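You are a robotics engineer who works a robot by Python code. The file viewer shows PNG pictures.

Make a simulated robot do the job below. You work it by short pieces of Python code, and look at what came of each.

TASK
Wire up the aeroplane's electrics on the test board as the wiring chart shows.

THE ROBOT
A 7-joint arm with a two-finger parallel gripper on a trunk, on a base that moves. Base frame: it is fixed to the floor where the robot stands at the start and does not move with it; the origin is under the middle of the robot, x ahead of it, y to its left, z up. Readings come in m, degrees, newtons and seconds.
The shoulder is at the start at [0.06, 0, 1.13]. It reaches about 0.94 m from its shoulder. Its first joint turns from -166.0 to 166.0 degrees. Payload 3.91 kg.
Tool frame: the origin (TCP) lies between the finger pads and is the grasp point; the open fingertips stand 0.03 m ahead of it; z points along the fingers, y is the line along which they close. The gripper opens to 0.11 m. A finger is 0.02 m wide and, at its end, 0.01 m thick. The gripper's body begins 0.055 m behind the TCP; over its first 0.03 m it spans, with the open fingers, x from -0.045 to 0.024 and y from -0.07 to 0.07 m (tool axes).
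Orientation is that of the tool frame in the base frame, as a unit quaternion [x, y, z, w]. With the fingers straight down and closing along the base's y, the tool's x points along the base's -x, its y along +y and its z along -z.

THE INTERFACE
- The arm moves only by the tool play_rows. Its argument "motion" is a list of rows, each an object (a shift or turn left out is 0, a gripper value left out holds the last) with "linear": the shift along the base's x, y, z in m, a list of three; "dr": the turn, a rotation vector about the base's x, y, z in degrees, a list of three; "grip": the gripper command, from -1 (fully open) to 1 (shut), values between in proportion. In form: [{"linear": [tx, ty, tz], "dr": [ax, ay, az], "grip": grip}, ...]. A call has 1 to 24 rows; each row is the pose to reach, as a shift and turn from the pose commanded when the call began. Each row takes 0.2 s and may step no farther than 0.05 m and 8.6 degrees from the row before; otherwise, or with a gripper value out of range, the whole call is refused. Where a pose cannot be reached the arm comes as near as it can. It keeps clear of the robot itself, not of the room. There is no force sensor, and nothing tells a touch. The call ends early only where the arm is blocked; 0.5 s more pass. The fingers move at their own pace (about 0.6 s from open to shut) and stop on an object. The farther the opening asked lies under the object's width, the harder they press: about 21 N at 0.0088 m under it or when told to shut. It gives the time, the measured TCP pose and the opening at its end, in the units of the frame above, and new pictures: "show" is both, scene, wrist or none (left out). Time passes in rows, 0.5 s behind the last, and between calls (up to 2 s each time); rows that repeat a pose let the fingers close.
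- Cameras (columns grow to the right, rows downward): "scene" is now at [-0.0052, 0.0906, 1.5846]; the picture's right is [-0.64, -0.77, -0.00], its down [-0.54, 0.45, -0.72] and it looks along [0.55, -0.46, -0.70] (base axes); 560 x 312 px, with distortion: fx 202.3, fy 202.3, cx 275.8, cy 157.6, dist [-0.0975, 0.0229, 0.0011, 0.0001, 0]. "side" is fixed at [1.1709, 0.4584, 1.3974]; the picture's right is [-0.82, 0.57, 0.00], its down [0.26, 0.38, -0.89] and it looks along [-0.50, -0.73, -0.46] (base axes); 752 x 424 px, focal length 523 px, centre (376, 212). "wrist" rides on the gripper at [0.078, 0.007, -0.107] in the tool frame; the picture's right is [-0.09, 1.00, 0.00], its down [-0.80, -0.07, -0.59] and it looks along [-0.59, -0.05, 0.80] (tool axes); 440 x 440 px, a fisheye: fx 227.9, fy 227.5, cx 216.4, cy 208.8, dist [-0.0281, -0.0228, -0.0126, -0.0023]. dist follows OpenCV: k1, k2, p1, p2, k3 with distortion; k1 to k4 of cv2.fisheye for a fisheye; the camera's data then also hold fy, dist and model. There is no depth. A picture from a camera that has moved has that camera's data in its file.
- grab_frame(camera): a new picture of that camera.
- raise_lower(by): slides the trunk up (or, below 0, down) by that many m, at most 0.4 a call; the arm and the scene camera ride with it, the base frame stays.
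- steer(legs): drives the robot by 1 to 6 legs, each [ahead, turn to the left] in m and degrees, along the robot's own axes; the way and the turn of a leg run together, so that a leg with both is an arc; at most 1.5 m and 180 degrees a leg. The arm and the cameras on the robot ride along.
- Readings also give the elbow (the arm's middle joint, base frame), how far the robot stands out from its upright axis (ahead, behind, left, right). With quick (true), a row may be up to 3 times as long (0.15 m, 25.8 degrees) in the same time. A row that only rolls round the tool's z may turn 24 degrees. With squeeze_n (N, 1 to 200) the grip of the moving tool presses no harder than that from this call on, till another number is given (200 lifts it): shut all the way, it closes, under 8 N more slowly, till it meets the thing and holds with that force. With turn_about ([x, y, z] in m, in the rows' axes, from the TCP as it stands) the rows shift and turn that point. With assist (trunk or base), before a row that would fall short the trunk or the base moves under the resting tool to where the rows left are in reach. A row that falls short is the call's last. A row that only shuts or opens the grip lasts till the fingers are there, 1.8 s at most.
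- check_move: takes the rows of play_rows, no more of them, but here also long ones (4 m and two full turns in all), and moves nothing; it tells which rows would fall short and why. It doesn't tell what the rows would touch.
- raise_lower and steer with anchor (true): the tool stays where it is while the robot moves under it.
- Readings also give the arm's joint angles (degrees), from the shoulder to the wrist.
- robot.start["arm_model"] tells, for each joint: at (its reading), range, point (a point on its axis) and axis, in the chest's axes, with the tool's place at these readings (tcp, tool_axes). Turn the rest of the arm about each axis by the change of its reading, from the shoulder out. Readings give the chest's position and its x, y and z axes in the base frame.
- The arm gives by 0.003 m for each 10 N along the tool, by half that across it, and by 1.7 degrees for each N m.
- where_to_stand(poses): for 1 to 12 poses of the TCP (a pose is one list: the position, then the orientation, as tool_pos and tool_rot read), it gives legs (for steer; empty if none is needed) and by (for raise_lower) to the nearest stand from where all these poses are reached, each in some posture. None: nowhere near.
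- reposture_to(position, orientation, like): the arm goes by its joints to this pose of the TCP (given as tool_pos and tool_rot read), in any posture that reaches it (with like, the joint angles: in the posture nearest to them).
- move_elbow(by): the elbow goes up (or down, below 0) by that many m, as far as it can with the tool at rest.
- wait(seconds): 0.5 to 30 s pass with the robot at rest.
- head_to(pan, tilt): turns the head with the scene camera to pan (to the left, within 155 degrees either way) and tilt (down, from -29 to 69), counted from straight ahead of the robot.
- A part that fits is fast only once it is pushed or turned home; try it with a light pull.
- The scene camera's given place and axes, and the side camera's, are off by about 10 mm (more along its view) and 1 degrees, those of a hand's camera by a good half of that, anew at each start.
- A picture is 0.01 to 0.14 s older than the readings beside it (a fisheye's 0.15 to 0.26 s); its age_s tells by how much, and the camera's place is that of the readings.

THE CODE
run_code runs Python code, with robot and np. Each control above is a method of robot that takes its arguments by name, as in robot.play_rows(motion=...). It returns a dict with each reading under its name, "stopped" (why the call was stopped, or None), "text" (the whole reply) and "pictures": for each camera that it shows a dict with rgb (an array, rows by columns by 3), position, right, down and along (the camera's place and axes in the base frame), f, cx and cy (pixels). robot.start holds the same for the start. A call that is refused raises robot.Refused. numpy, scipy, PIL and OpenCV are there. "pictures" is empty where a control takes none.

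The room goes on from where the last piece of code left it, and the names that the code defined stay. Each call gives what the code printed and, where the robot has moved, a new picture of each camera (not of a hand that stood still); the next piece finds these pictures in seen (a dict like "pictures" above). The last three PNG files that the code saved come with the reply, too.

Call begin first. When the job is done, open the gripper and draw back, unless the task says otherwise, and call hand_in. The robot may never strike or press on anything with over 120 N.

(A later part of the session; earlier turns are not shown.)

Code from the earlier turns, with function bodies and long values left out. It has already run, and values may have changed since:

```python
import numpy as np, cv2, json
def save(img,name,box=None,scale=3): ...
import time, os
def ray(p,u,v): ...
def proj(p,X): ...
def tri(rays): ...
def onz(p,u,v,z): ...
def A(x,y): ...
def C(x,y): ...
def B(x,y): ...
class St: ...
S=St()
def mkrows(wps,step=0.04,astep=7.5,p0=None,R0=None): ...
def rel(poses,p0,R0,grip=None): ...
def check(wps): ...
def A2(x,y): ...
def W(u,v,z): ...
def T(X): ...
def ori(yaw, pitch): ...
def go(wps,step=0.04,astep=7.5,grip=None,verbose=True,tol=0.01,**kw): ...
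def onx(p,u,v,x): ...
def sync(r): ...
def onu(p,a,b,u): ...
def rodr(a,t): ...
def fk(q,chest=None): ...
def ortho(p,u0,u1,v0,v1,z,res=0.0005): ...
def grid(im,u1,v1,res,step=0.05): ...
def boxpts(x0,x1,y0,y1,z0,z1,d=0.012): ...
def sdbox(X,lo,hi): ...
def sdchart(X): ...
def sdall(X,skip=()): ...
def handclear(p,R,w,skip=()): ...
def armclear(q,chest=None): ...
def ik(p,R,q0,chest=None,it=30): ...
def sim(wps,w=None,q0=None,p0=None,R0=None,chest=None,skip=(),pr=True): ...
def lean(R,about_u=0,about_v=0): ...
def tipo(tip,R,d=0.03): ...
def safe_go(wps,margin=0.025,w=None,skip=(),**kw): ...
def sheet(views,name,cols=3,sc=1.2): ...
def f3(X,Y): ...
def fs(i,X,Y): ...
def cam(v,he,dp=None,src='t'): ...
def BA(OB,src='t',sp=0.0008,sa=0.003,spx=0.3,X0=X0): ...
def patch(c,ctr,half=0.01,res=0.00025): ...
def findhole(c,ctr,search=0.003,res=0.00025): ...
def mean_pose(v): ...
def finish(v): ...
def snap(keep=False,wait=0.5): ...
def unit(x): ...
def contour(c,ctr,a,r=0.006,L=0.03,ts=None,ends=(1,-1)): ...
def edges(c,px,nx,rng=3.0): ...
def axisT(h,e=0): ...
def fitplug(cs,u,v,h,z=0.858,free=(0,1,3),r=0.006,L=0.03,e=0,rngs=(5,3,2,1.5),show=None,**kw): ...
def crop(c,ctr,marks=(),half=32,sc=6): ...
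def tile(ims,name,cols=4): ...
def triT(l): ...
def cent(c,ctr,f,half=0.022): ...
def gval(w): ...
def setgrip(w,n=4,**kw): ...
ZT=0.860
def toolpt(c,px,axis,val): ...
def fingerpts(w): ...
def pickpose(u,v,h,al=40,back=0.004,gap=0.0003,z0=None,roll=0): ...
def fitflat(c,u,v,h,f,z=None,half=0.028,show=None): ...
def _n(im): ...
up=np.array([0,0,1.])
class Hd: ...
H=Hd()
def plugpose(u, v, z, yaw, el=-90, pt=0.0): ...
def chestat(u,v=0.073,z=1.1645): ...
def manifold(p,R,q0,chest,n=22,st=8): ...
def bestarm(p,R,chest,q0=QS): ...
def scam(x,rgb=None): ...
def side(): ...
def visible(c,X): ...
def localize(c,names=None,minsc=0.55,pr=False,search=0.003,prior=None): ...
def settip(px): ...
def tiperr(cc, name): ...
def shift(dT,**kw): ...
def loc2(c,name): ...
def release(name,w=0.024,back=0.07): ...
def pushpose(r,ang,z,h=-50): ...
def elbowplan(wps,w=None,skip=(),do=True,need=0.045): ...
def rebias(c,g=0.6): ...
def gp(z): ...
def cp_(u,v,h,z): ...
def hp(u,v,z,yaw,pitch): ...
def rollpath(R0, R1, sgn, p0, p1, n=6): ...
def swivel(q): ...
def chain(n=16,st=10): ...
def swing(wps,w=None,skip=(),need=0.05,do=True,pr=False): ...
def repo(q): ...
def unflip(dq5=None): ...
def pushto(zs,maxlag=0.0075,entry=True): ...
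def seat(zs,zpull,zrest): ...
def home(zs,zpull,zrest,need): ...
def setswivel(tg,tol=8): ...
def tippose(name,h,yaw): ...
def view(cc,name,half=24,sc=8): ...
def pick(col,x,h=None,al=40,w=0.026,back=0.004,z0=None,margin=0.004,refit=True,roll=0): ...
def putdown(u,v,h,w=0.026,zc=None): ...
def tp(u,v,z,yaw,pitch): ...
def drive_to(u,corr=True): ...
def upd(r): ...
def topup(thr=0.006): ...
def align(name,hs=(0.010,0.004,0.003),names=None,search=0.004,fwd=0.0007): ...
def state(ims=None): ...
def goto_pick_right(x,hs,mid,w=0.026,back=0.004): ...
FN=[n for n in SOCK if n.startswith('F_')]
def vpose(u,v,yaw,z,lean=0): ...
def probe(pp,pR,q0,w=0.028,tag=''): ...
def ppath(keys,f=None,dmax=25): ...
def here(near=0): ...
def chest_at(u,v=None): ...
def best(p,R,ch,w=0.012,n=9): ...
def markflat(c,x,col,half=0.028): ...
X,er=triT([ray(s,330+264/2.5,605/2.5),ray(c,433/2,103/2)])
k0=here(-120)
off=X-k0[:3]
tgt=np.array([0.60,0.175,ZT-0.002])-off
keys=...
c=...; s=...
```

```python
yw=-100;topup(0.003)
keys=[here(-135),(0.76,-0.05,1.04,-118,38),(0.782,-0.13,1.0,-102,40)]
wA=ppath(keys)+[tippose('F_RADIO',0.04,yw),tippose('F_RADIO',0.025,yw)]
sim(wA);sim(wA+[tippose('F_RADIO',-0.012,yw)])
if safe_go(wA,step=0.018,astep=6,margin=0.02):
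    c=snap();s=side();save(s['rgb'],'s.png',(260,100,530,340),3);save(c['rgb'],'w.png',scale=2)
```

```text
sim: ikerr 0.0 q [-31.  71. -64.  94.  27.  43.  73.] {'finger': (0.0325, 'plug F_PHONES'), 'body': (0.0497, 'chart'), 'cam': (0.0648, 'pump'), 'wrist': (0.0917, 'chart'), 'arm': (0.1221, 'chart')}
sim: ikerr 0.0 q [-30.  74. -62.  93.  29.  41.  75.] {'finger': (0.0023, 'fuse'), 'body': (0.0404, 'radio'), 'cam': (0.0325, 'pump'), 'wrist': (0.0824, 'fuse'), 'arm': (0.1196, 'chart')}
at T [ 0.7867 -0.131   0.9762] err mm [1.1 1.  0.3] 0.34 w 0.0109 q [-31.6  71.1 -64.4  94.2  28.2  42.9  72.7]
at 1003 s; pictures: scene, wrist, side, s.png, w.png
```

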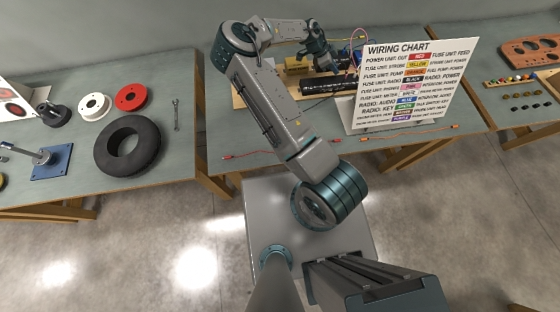

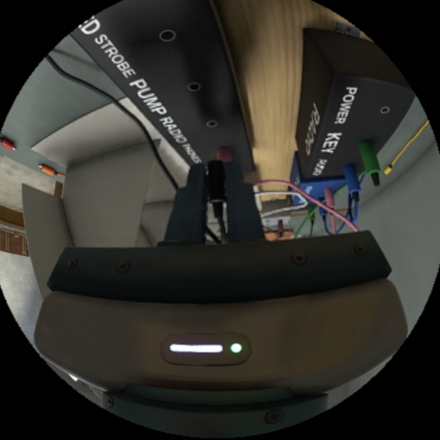

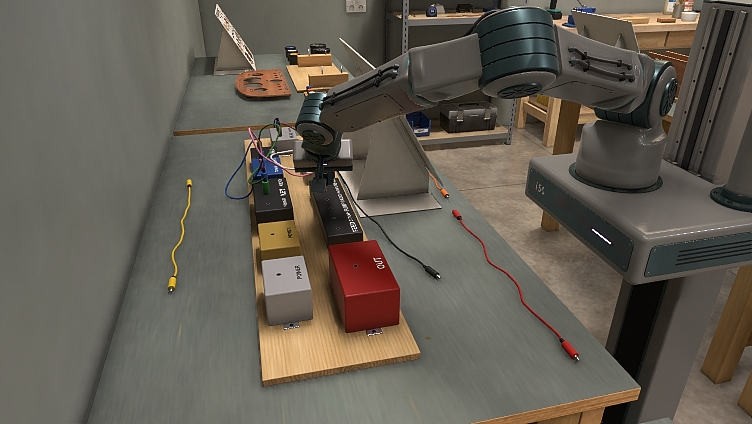

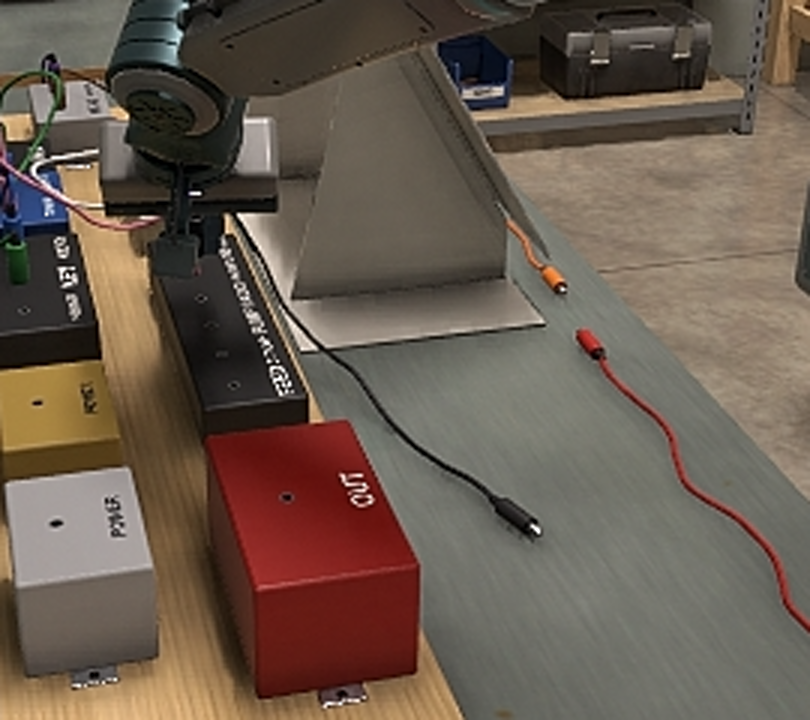

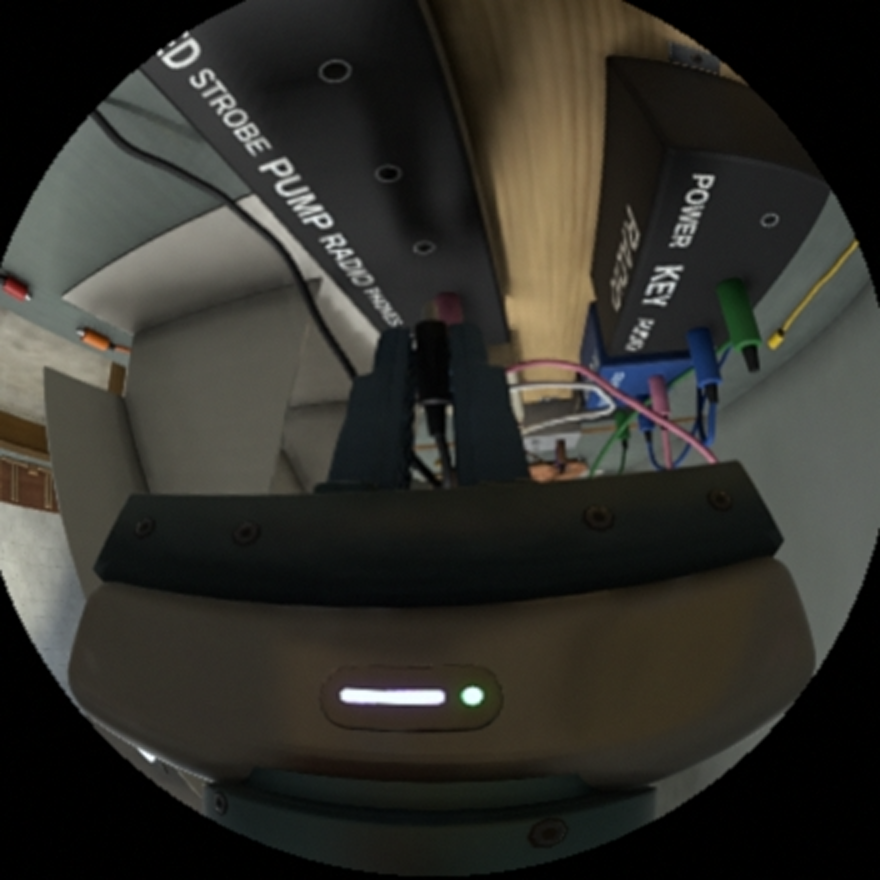

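```python
e=align('F_RADIO',names=FN+['R_POW'],search=0.005)
```

```text
err mm [ 1.11  2.02 25.08] ['F_STROBE', 'F_PUMP', 'F_RADIO', 'R_POW']
  err mm [-0.74 -0.89 10.06] ['F_STROBE', 'F_PUMP', 'F_RADIO', 'R_POW']
  err mm [0.39 0.01 4.95] ['F_STROBE', 'F_PUMP', 'F_RADIO', 'R_POW']
loc [('F_STROBE', 0.84), ('F_PUMP', 0.9), ('F_RADIO', 0.67), ('R_POW', 0.86)] d mm [-0.12  0.11 -0.38] res px 0.26
  final err mm [ 0.42 -0.76  2.74] True axis [ 0.002   0.0002 -1.    ]
at 1007 s; pictures: scene, wrist, side, a.png
```

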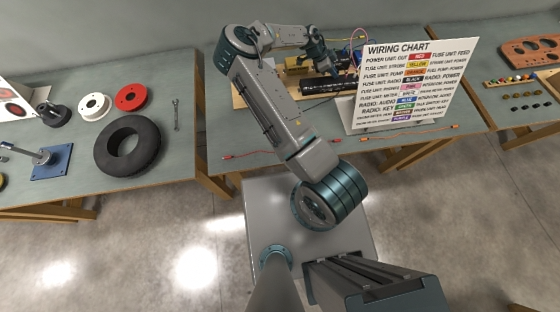

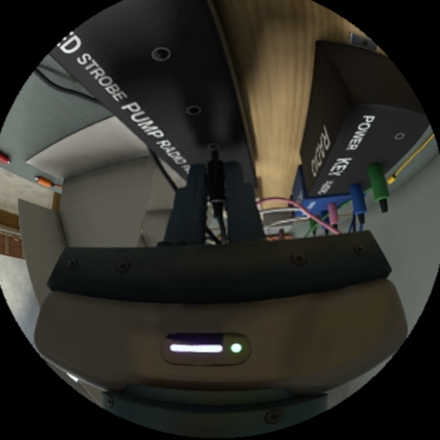

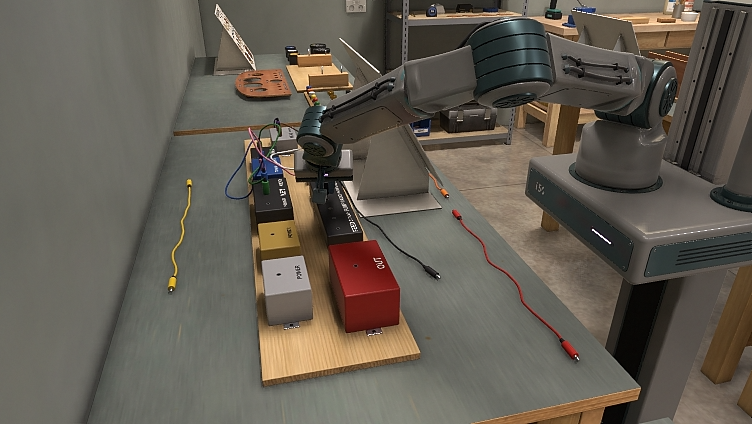

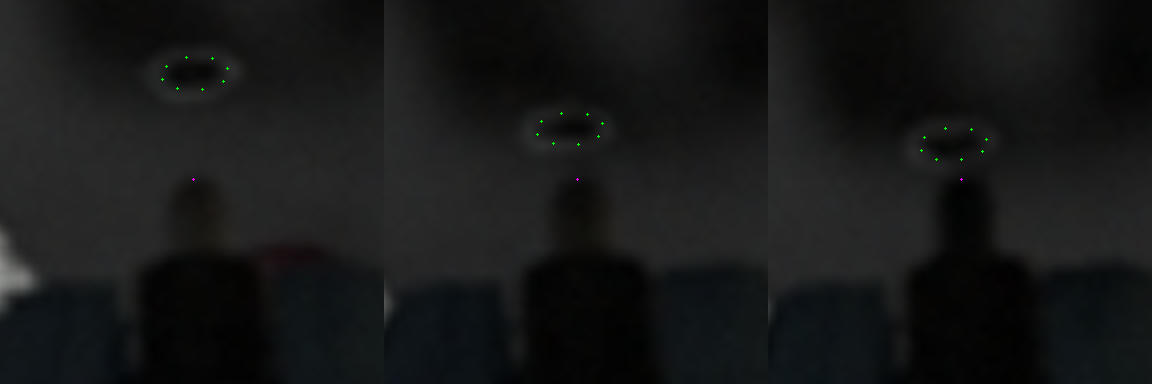

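```python
settip((214.7,150.4))
e=align('F_RADIO',hs=(0.0035,),names=FN+['R_POW'],search=0.004)
if np.abs(e[:2]).max()<0.0013: e,cm=pushto([0.0005,-0.003,-0.0055],maxlag=0.004)
```

```text
tip [0.0112 0.0005 0.0478] along 0.021962210047016928
  err mm [ 0.81 -0.83  2.82] ['F_STROBE', 'F_PUMP', 'F_RADIO', 'R_POW']
loc [('F_STROBE', 0.89), ('F_PUMP', 0.9), ('F_RADIO', 0.63), ('R_POW', 0.86)] d mm [-0.02  0.22 -0.06] res px 0.35
  final err mm [0.19 0.22 2.75] True axis [ 0.0013  0.0004 -1.    ]
  cmd [0.  0.  0.5] true [-0.6  0.5  0.5] lag 0.0 w 0.0108 n 3
  cmd [ 0.  0. -3.] true [-0.4  0.6 -2. ] lag 1.0 w 0.0108 n 3
  cmd [ 0.   0.  -5.5] true [-0.3 -0.3 -4. ] lag 1.5 w 0.0109 n 3
at 1012 s; pictures: scene, wrist, side, a.png, b.png
```

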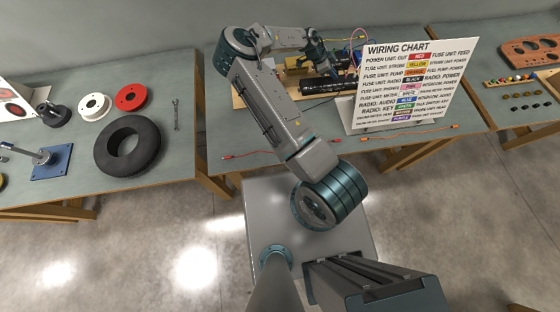

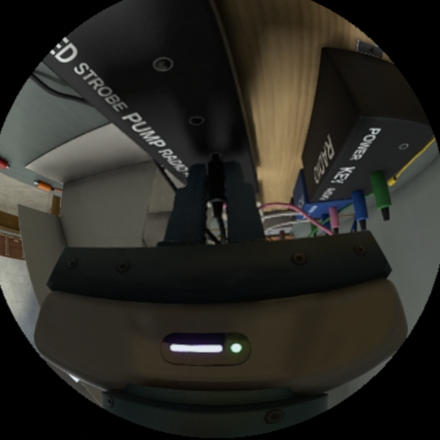

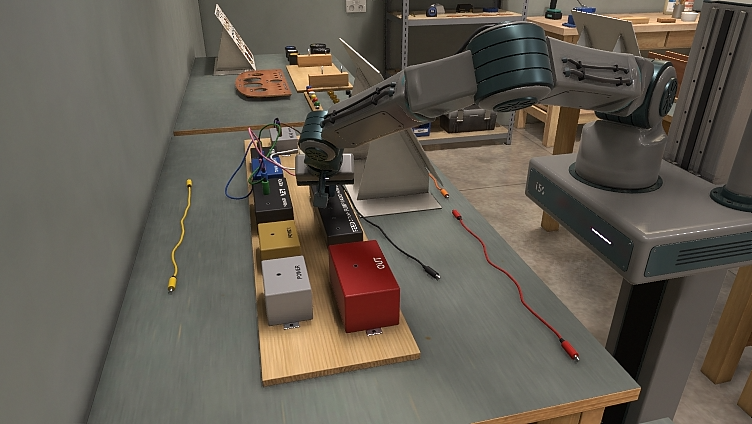

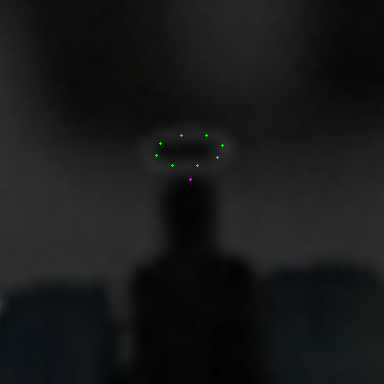

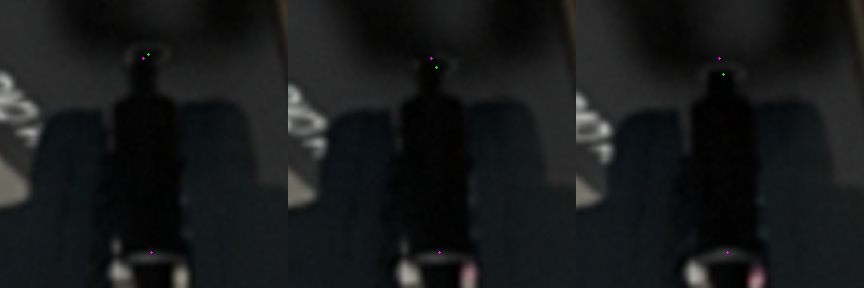

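```python
ok=home([-0.009,-0.012,-0.014,-0.0155,-0.0165],-0.008,-0.0098,-0.0085);print(ok)
if ok: pushto([-0.016,-0.011],entry=False,maxlag=0.009)
```

```text
cmd [ 0.  0. -9.] true [-0.2 -0.4 -5.6] lag 3.4 w 0.0109 n 3
  cmd [  0.   0. -12.] true [-0.3 -0.3 -6.9] lag 5.1 w 0.0109 n 3
  cmd [  0.   0. -14.] true [-0.2 -0.4 -9.8] lag 4.2 w 0.0109 n 3
  cmd [  0.    0.  -15.5] true [ -0.2  -0.5 -10.6] lag 4.9 w 0.0109 n 3
  cmd [  0.    0.  -16.5] true [ -0.2  -0.5 -11. ] lag 5.5 w 0.0109 n 3
  cmd [ 0.  0. -8.] true [ -0.1  -0.3 -11. ] lag -3.0 w 0.0109 n 3
  cmd [ 0.   0.  -9.8] true [ -0.2  -0.4 -11. ] lag -1.2 w 0.0109 n 3
True
  cmd [  0.   0. -16.] true [ -0.1  -0.4 -11. ] lag 5.0 w 0.0109 n 3
  cmd [  0.   0. -11.] true [ -0.1  -0.4 -11. ] lag 0.0 w 0.0109 n 3
at 1022 s; pictures: scene, wrist, side, b1.png, b.png
```

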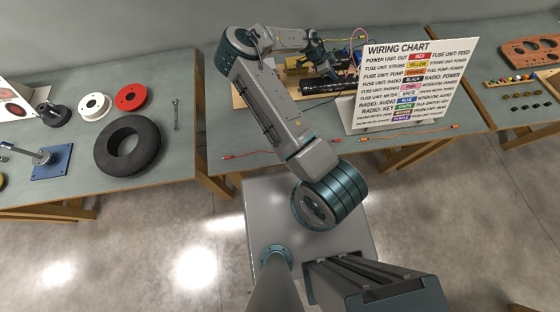

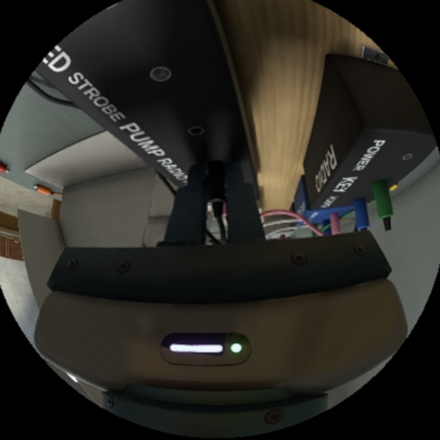

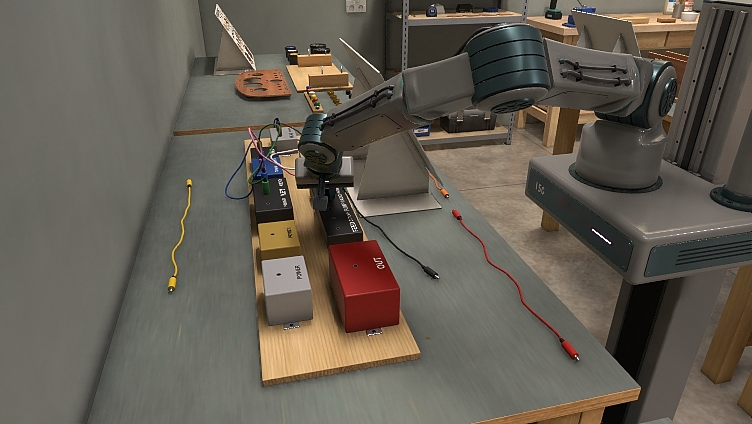

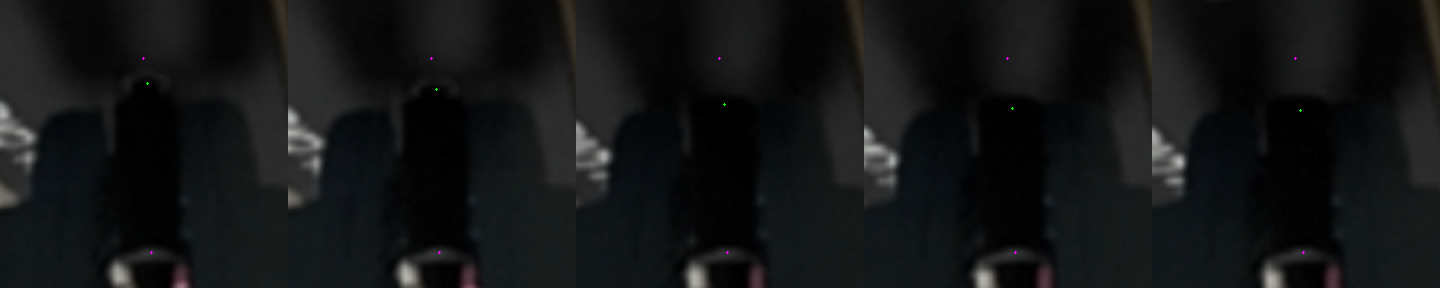

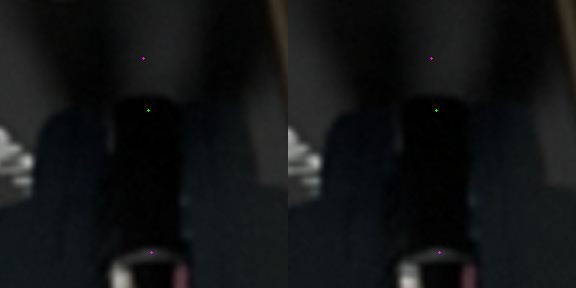

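```python
release('F_RADIO');c=snap();save(c['rgb'],'w.png',(110,50,350,260),3)
wv=[(S.cp+W(0,0.03,0.05),S.cR),hp(0.72,0.04,1.06,-85,10),hp(0.65,0.10,1.0,-72,-25)]
sim(wv)
if safe_go(wv,step=0.03,margin=0.02):
    c=snap();s=side();X=T(onz(s,431,271,ZT+0.0055));print(X)
    x=np.array([X[0],X[1],110.]);tile([markflat(c,x,'black',0.04),markflat(s,x,'black',0.04)],'a.png')
```

```text
sim: ikerr 0.0 q [-24.  33. -40. 121.  49.  61.  22.] {'finger': (0.0603, 'plug F_RADIO'), 'body': (0.0936, 'chart'), 'cam': (0.0813, 'power'), 'wrist': (0.0809, 'chart'), 'arm': (0.0889, 'chart')}
at T [0.6518 0.0898 1.0288] err mm [-1.4 -0.2 -0.5] 0.29 w 0.0239 q [-24.7  32.6 -41.3 121.2  49.8  61.1  21.8]
[0.634  0.105  0.8655]
at 1028 s; pictures: scene, wrist, side, w.png, a.png
```

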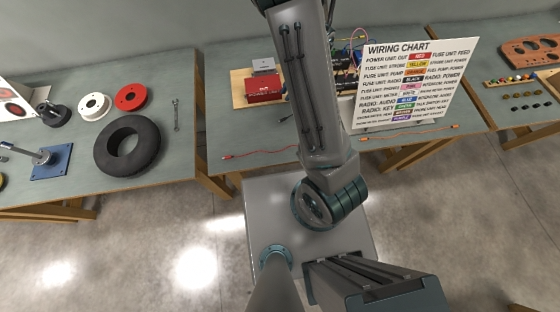

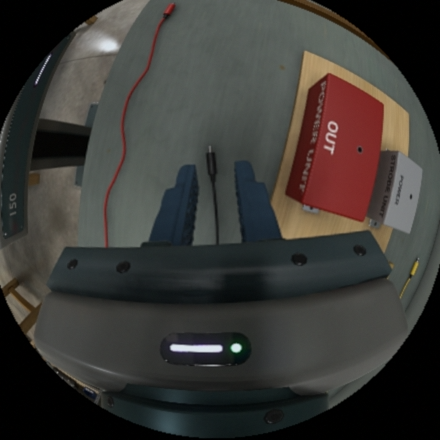

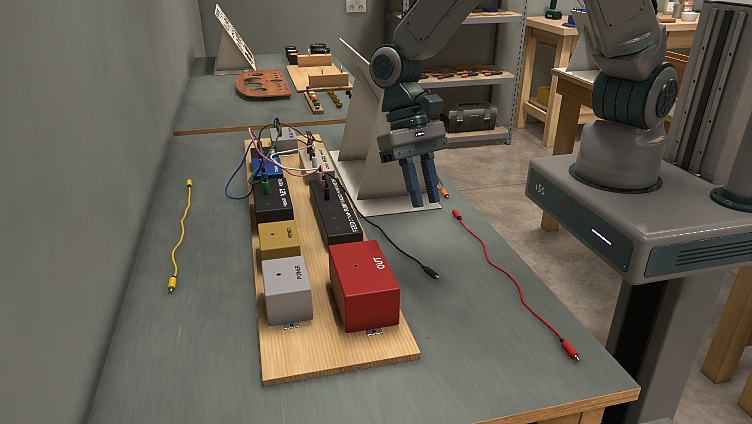

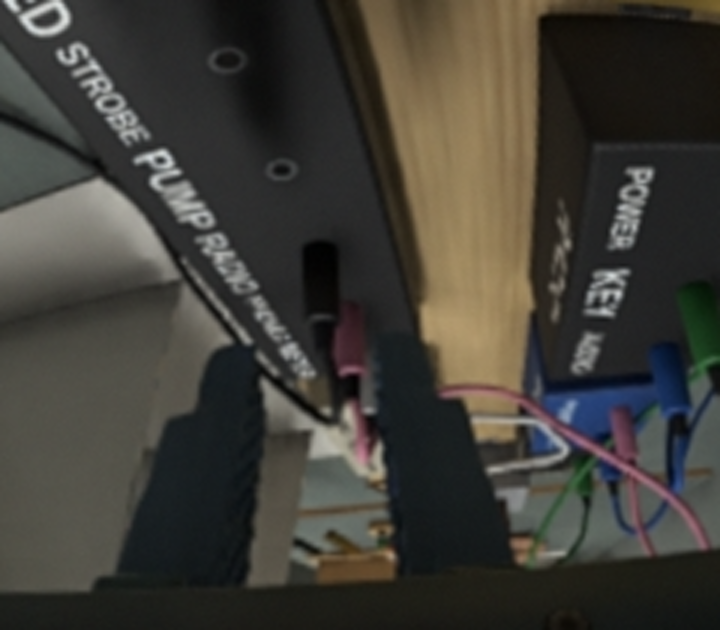

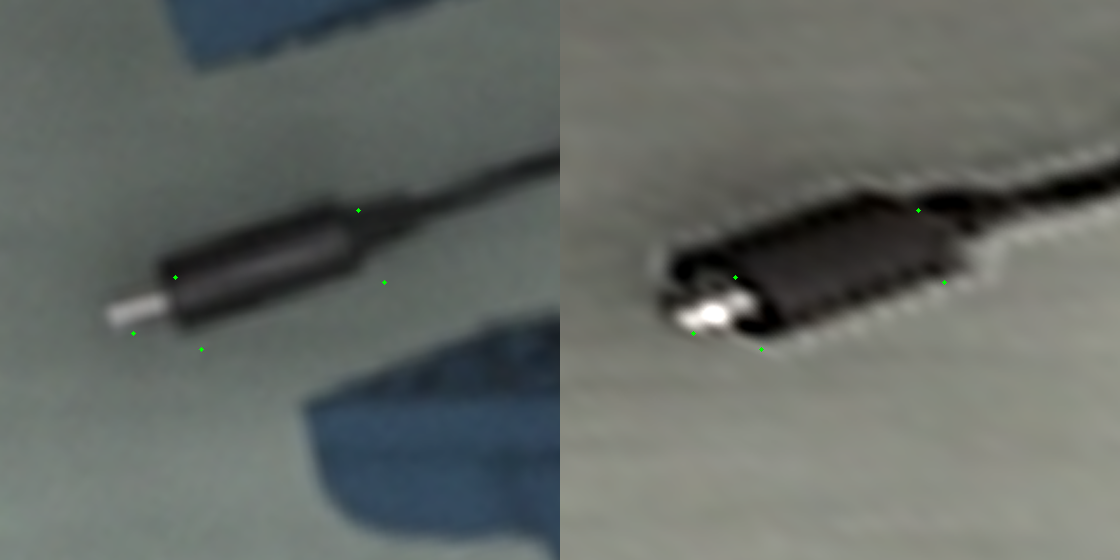

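```python
x=np.array([0.6366,0.1079,109.5]);pp,pR=pickpose(*x);setgrip(0.026)
e_,q_,wst=sim([(pp+0.07*up,pR),(pp,pR)])
if min(wst['wrist'][0],wst['arm'][0])>0.015:
    safe_go([(pp+0.07*up,pR),(pp+0.022*up,pR)],margin=0.004,step=0.02);c=snap();rebias(c,0.6)
    tile([markflat(c,x,'black')],'a.png')
```

```text
sim: ikerr 0.0 q [ -4.  59. -26. 111.  63.  75.   1.] {'finger': (0.0003, 'table'), 'body': (0.0271, 'board'), 'cam': (0.0846, 'power'), 'wrist': (0.0085, 'chart'), 'arm': (0.0166, 'chart')}
at 1029 s; pictures: scene, wrist, side
```

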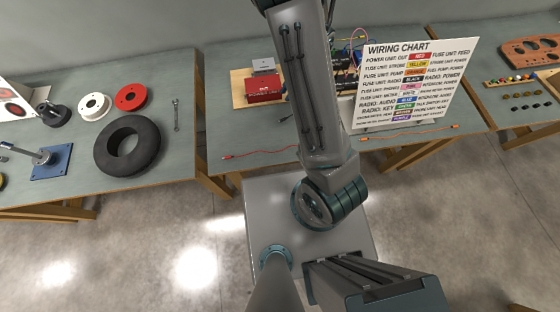

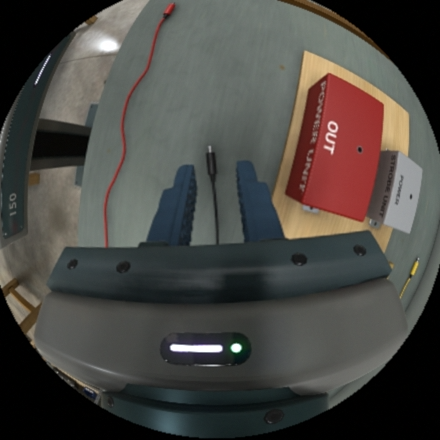

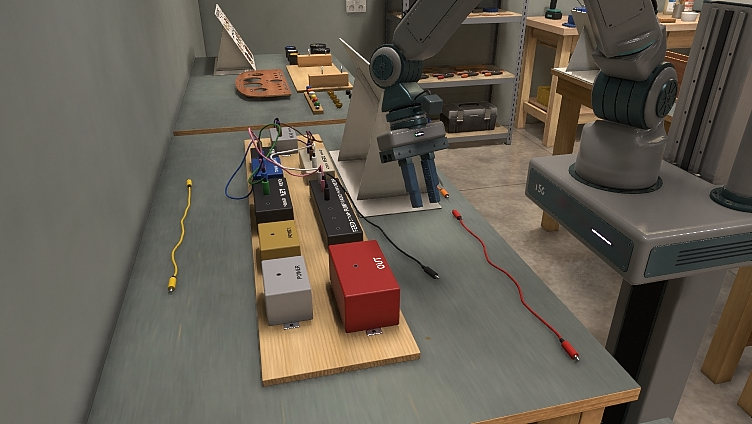

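```python
for h in(110,115,120,125):
    pp,pR=pickpose(x[0],x[1],h);print(h,end=' ');sim([(pp+0.07*up,pR),(pp,pR)])
```

```text
110 sim: ikerr 0.0 q [ -4.  59. -26. 111.  63.  75.   1.] {'finger': (0.0003, 'table'), 'body': (0.0266, 'board'), 'cam': (0.0842, 'power'), 'wrist': (0.009, 'chart'), 'arm': (0.0171, 'chart')}
115 sim: ikerr 0.0 q [ -5.  60. -26. 108.  59.  76.   0.] {'finger': (0.0003, 'table'), 'body': (0.0202, 'fuse'), 'cam': (0.081, 'power'), 'wrist': (0.0164, 'chart'), 'arm': (0.0245, 'chart')}
120 sim: ikerr 0.0 q [ -6.  61. -26. 106.  56.  77.  -0.] {'finger': (0.0003, 'table'), 'body': (0.0186, 'board'), 'cam': (0.0781, 'power'), 'wrist': (0.0268, 'chart'), 'arm': (0.0348, 'chart')}
125 sim: ikerr 0.0 q [ -7.  61. -26. 104.  53.  78.  -1.] {'finger': (0.0003, 'table'), 'body': (0.0167, 'board'), 'cam': (0.0757, 'power'), 'wrist': (0.0255, 'fuse'), 'arm': (0.0472, 'chart')}
at 1029 s; pictures: none, as the robot has not moved
```

```python
pp,pR=pickpose(x[0],x[1],117)
safe_go([(pp+0.07*up+W(0,0.01,0),pR),(pp+0.022*up,pR)],margin=0.012,step=0.02);c=snap();rebias(c,0.6)
tile([markflat(c,x,'black')],'a.png')
```

```text
at T [0.6469 0.0892 0.9097] err mm [ 1.  -0.3  0.5] 0.14 w 0.0261 q [ -5.6  57.4 -26.4 108.6  56.7  77.4   1.3]
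at 1032 s; pictures: scene, wrist, side, a.png
```

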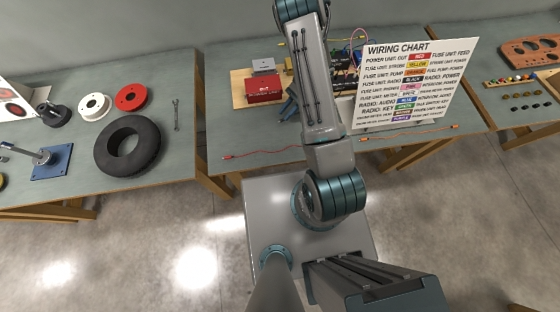

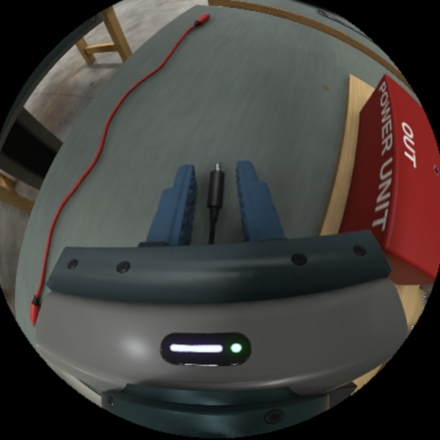

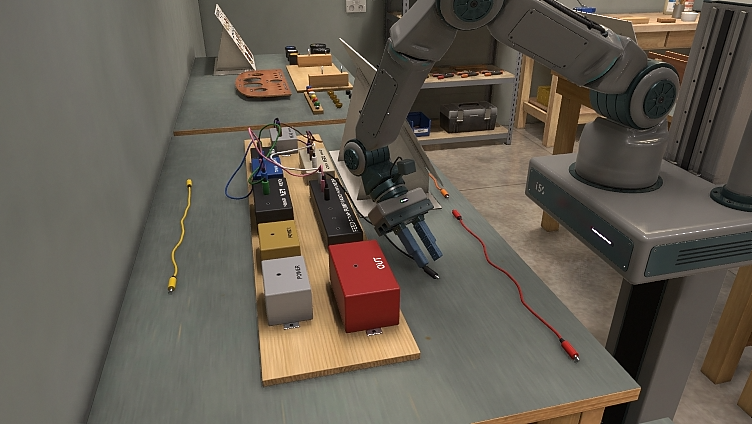

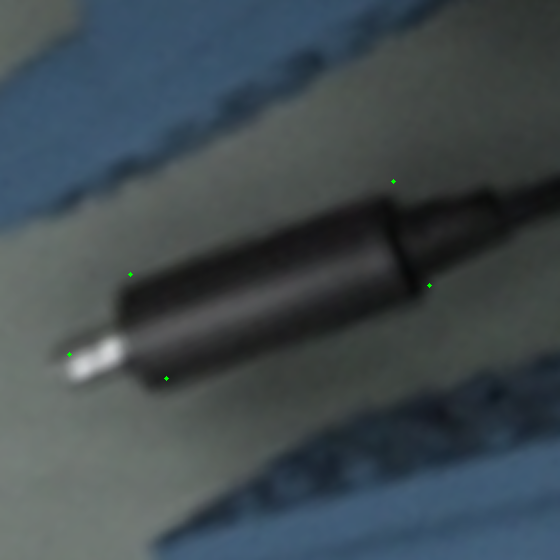

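```python
ok=pick('black',[0.6354,0.1090,109.5],h=117,refit=False);print(ok)
```

```text
at pick: off [ 0.5 -0.1 -1. ]
width 0.0105
in hand [-0.0028 -0.0003  0.0295] heading off -7.5 0
tip px [[214.4689 151.6027]] (crop: col=171+x/5, row=120+y/5)
True
at 1040 s; pictures: scene, wrist, side, a.png
```

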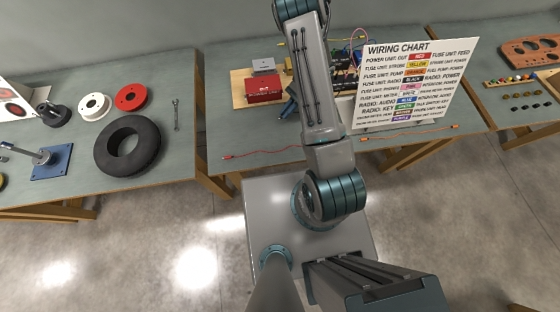

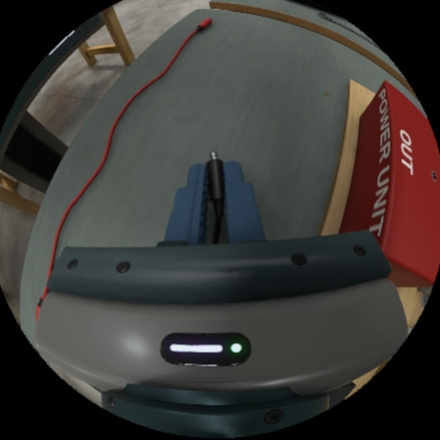

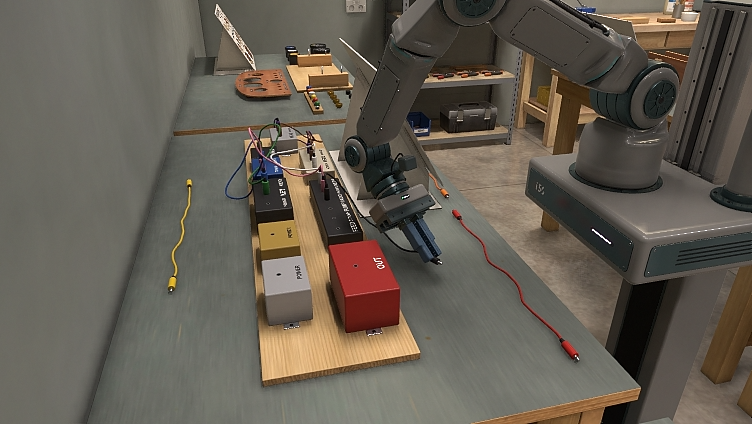

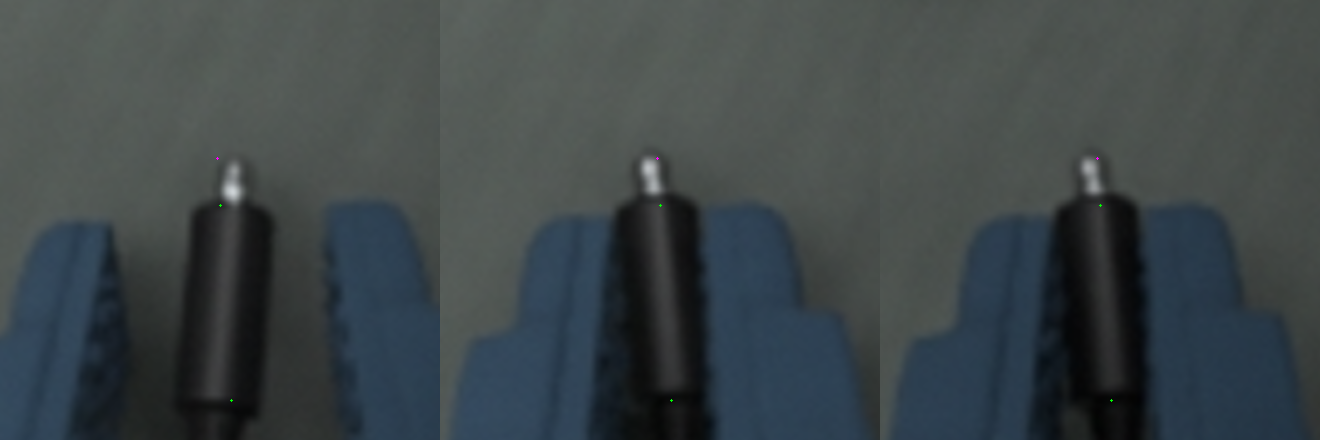

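```python
settip((213.3,149.9));H.c=H.tip-0.022*H.a
keys=[here(-63),(0.65,0.10,0.97,-65,-40),(0.72,0.04,1.08,-80,0),(0.83,-0.06,1.17,-90,30),(0.90,-0.20,1.19,-90,40),(0.88,-0.32,1.15,-85,40)]
wA=ppath(keys);sim(wA)
if safe_go(wA,step=0.03,astep=6,margin=0.018):
    s=side();save(s['rgb'],'s.png',(200,40,440,280),3.5)
```

```text
tip [ 0.012  -0.0005  0.0471] along 0.022948638096167578
sim: ikerr 0.0 q [ -4.  60. -62.  59.  21.  55.  50.] {'finger': (0.0489, 'table'), 'body': (0.0372, 'power'), 'cam': (0.1219, 'power'), 'wrist': (0.0253, 'chart'), 'arm': (0.0333, 'chart')}
at T [ 0.876  -0.2988  1.1718] err mm [-2.6  0.1  0.1] 0.41 w 0.011 q [ -3.9  59.5 -61.6  60.4  20.4  54.7  49.6]
at 1046 s; pictures: scene, wrist, side, s.png
```

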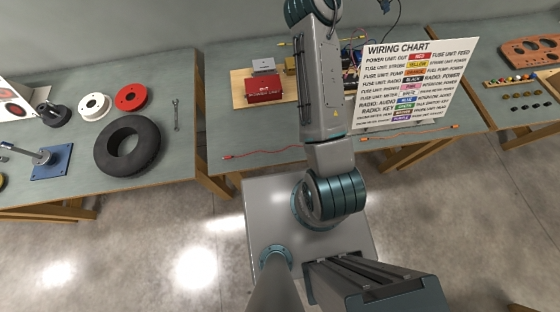

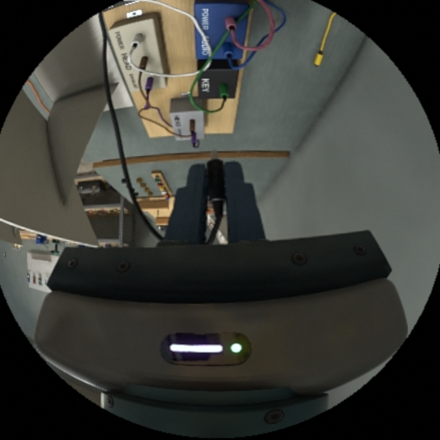

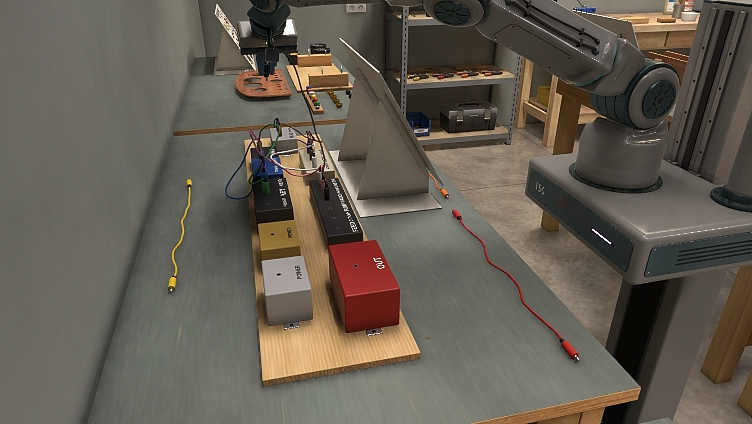

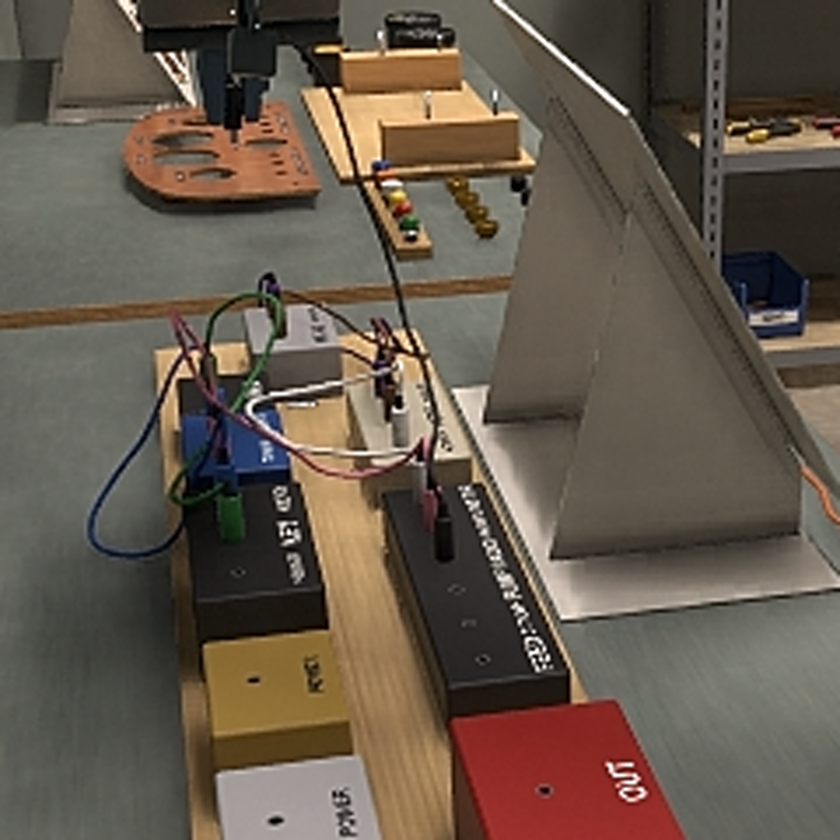

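```python
yw=-90;topup(0.003)
keys=[here(-85),(0.865,-0.30,1.10,-85,40),(0.875,-0.20,1.07,-88,40),(0.90,-0.13,1.03,-90,40)]
wA=ppath(keys)+[tippose('R_POW',0.04,yw),tippose('R_POW',0.025,yw)]
sim(wA);sim(wA+[tippose('R_POW',-0.012,yw)])
if safe_go(wA,step=0.02,astep=6,margin=0.018):
    c=snap();s=side();save(s['rgb'],'s.png',(200,60,420,280),4);save(c['rgb'],'w.png',scale=2)
```

```text
sim: ikerr 0.0 q [-25.  75. -62.  68.  24.  53.  74.] {'finger': (0.0381, 'plug R_KEY'), 'body': (0.1002, 'pump'), 'cam': (0.081, 'pump'), 'wrist': (0.1242, 'pump'), 'arm': (0.1134, 'chart')}
sim: ikerr 0.0 q [-24.  78. -61.  68.  25.  51.  76.] {'finger': (0.002, 'radio'), 'body': (0.0632, 'pump'), 'cam': (0.044, 'pump'), 'wrist': (0.0872, 'pump'), 'arm': (0.1134, 'chart')}
at T [ 0.9061 -0.1008  0.9949] err mm [-0.7  0.1 -1. ] 0.46 w 0.0109 q [-24.7  75.2 -63.5  68.3  25.6  53.7  73. ]
at 1051 s; pictures: scene, wrist, side, s.png, w.png
```

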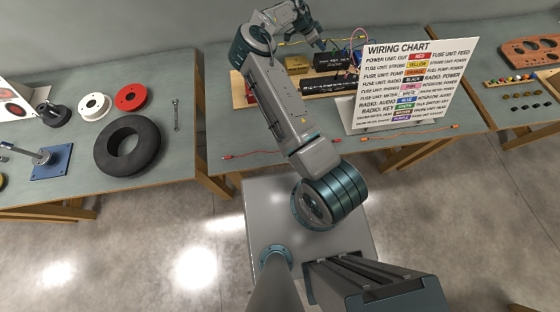

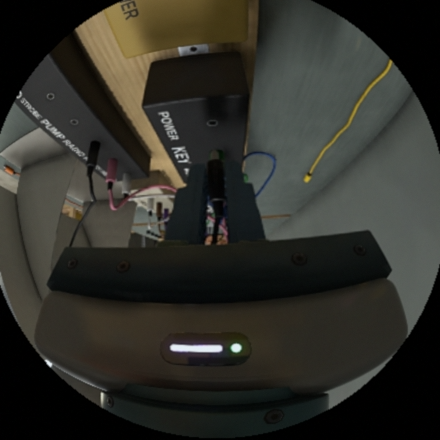

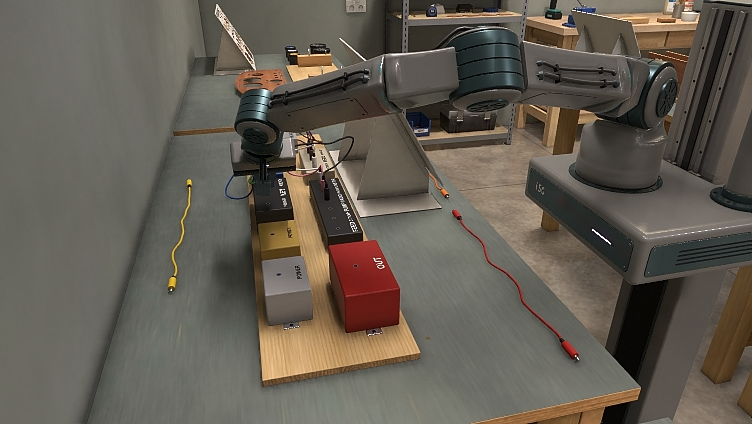

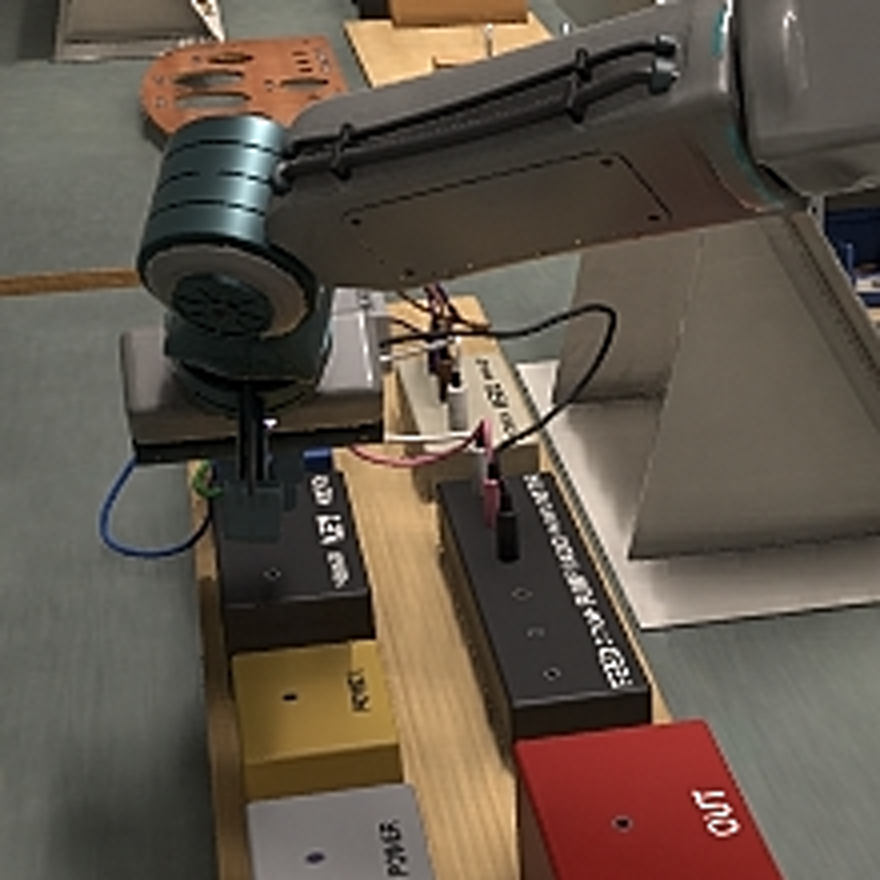

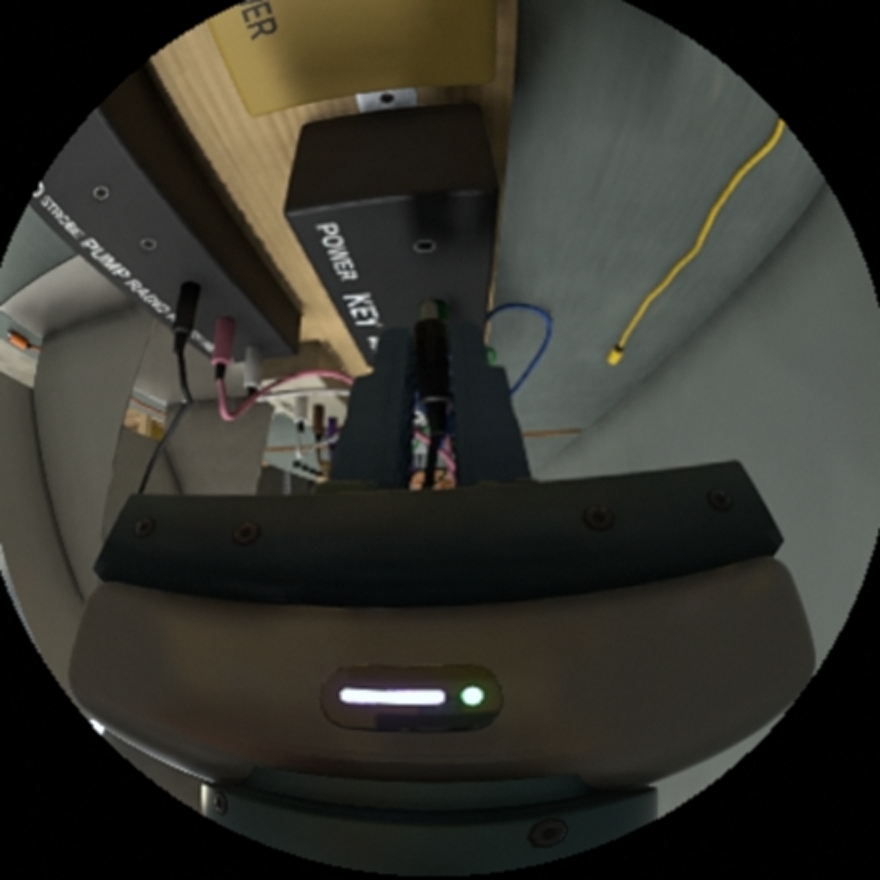

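```python
settip((214.3,149.9))
e=align('R_POW',names=['R_POW','F_PUMP','F_STROBE'],search=0.005)
```

```text
tip [0.0119 0.0002 0.047 ] along 0.021936861400977562
  err mm [ 0.65  0.45 24.17] ['R_POW', 'F_PUMP']
  err mm [ 0.28  0.92 10.15] ['R_POW', 'F_PUMP', 'F_STROBE']
  err mm [ 0.06 -0.04  3.73] ['R_POW', 'F_PUMP', 'F_STROBE']
loc [('R_POW', 0.87), ('F_PUMP', 0.84), ('F_STROBE', 0.95)] d mm [0.18 0.07 0.57] res px 0.09
  final err mm [0.19 0.08 3.9 ] True axis [ 0.0003  0.0094 -1.    ]
at 1055 s; pictures: scene, wrist, side, a.png
```

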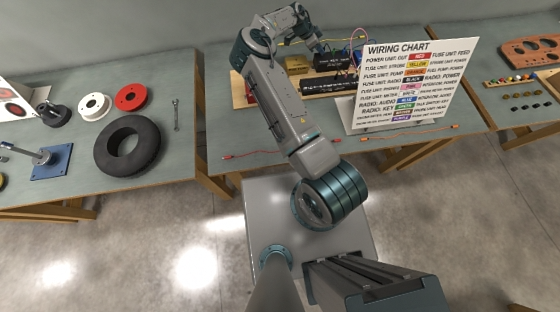

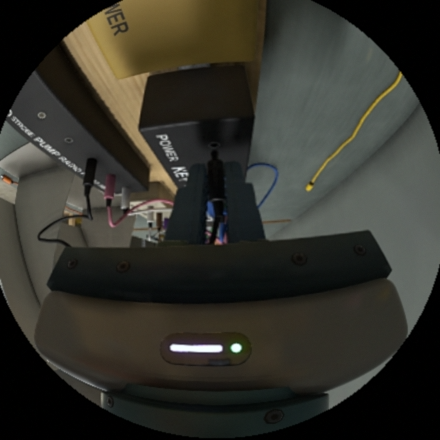

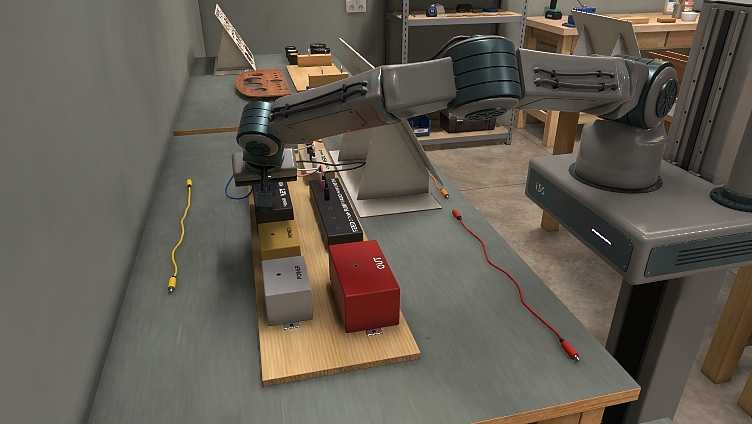

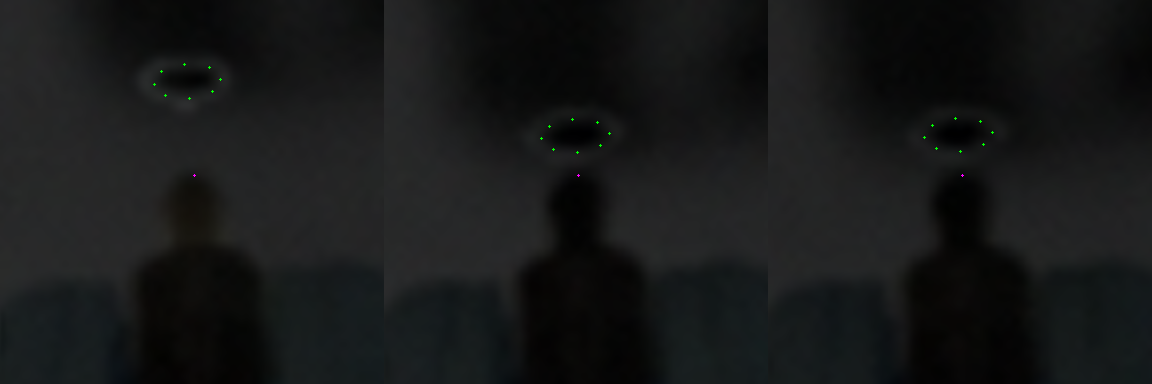

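```python
def bullet():
    e,cm=pushto([0.0005,-0.003,-0.0055],maxlag=0.004);os.replace('b.png','b0.png')
    if e[2]>-0.0028 or cm[2]>-0.005: print('NOT ENTERED');return False
    ok=home([-0.009,-0.012,-0.014,-0.0155,-0.0165],-0.008,-0.0098,-0.0085)
    if ok: pushto([-0.0165,-0.011],entry=False,maxlag=0.009)
    return ok
print(bullet())
```

```text
cmd [0.  0.  0.5] true [-0.2  0.5  0.5] lag -0.0 w 0.0109 n 2
  cmd [ 0.  0. -3.] true [-0.  -0.  -2.1] lag 0.9 w 0.0106 n 2
  cmd [ 0.   0.  -5.5] true [ 0.  -0.1 -3.4] lag 2.1 w 0.0106 n 2
  cmd [ 0.  0. -9.] true [-0.3 -0.2 -5.4] lag 3.6 w 0.0106 n 2
  cmd [  0.   0. -12.] true [-0.2 -0.3 -6.1] lag 5.9 w 0.0106 n 2
  cmd [  0.   0. -14.] true [-0.2 -0.  -9.6] lag 4.4 w 0.0106 n 2
  cmd [  0.    0.  -15.5] true [  0.1   0.  -10.2] lag 5.3 w 0.0106 n 2
  cmd [  0.    0.  -16.5] true [ -0.    0.1 -10.2] lag 6.3 w 0.0106 n 2
  cmd [ 0.  0. -8.] true [ -0.1  -0.2 -10.4] lag -2.4 w 0.0106 n 2
  cmd [ 0.   0.  -9.8] true [ -0.1   0.  -10.2] lag -0.4 w 0.0106 n 2
  cmd [  0.    0.  -16.5] true [ -0.3  -0.2 -10.3] lag 6.2 w 0.0106 n 2
  cmd [  0.   0. -11.] true [ -0.2  -0.1 -10.5] lag 0.5 w 0.0106 n 2
True
at 1068 s; pictures: scene, wrist, side, b0.png, b1.png, b.png
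```

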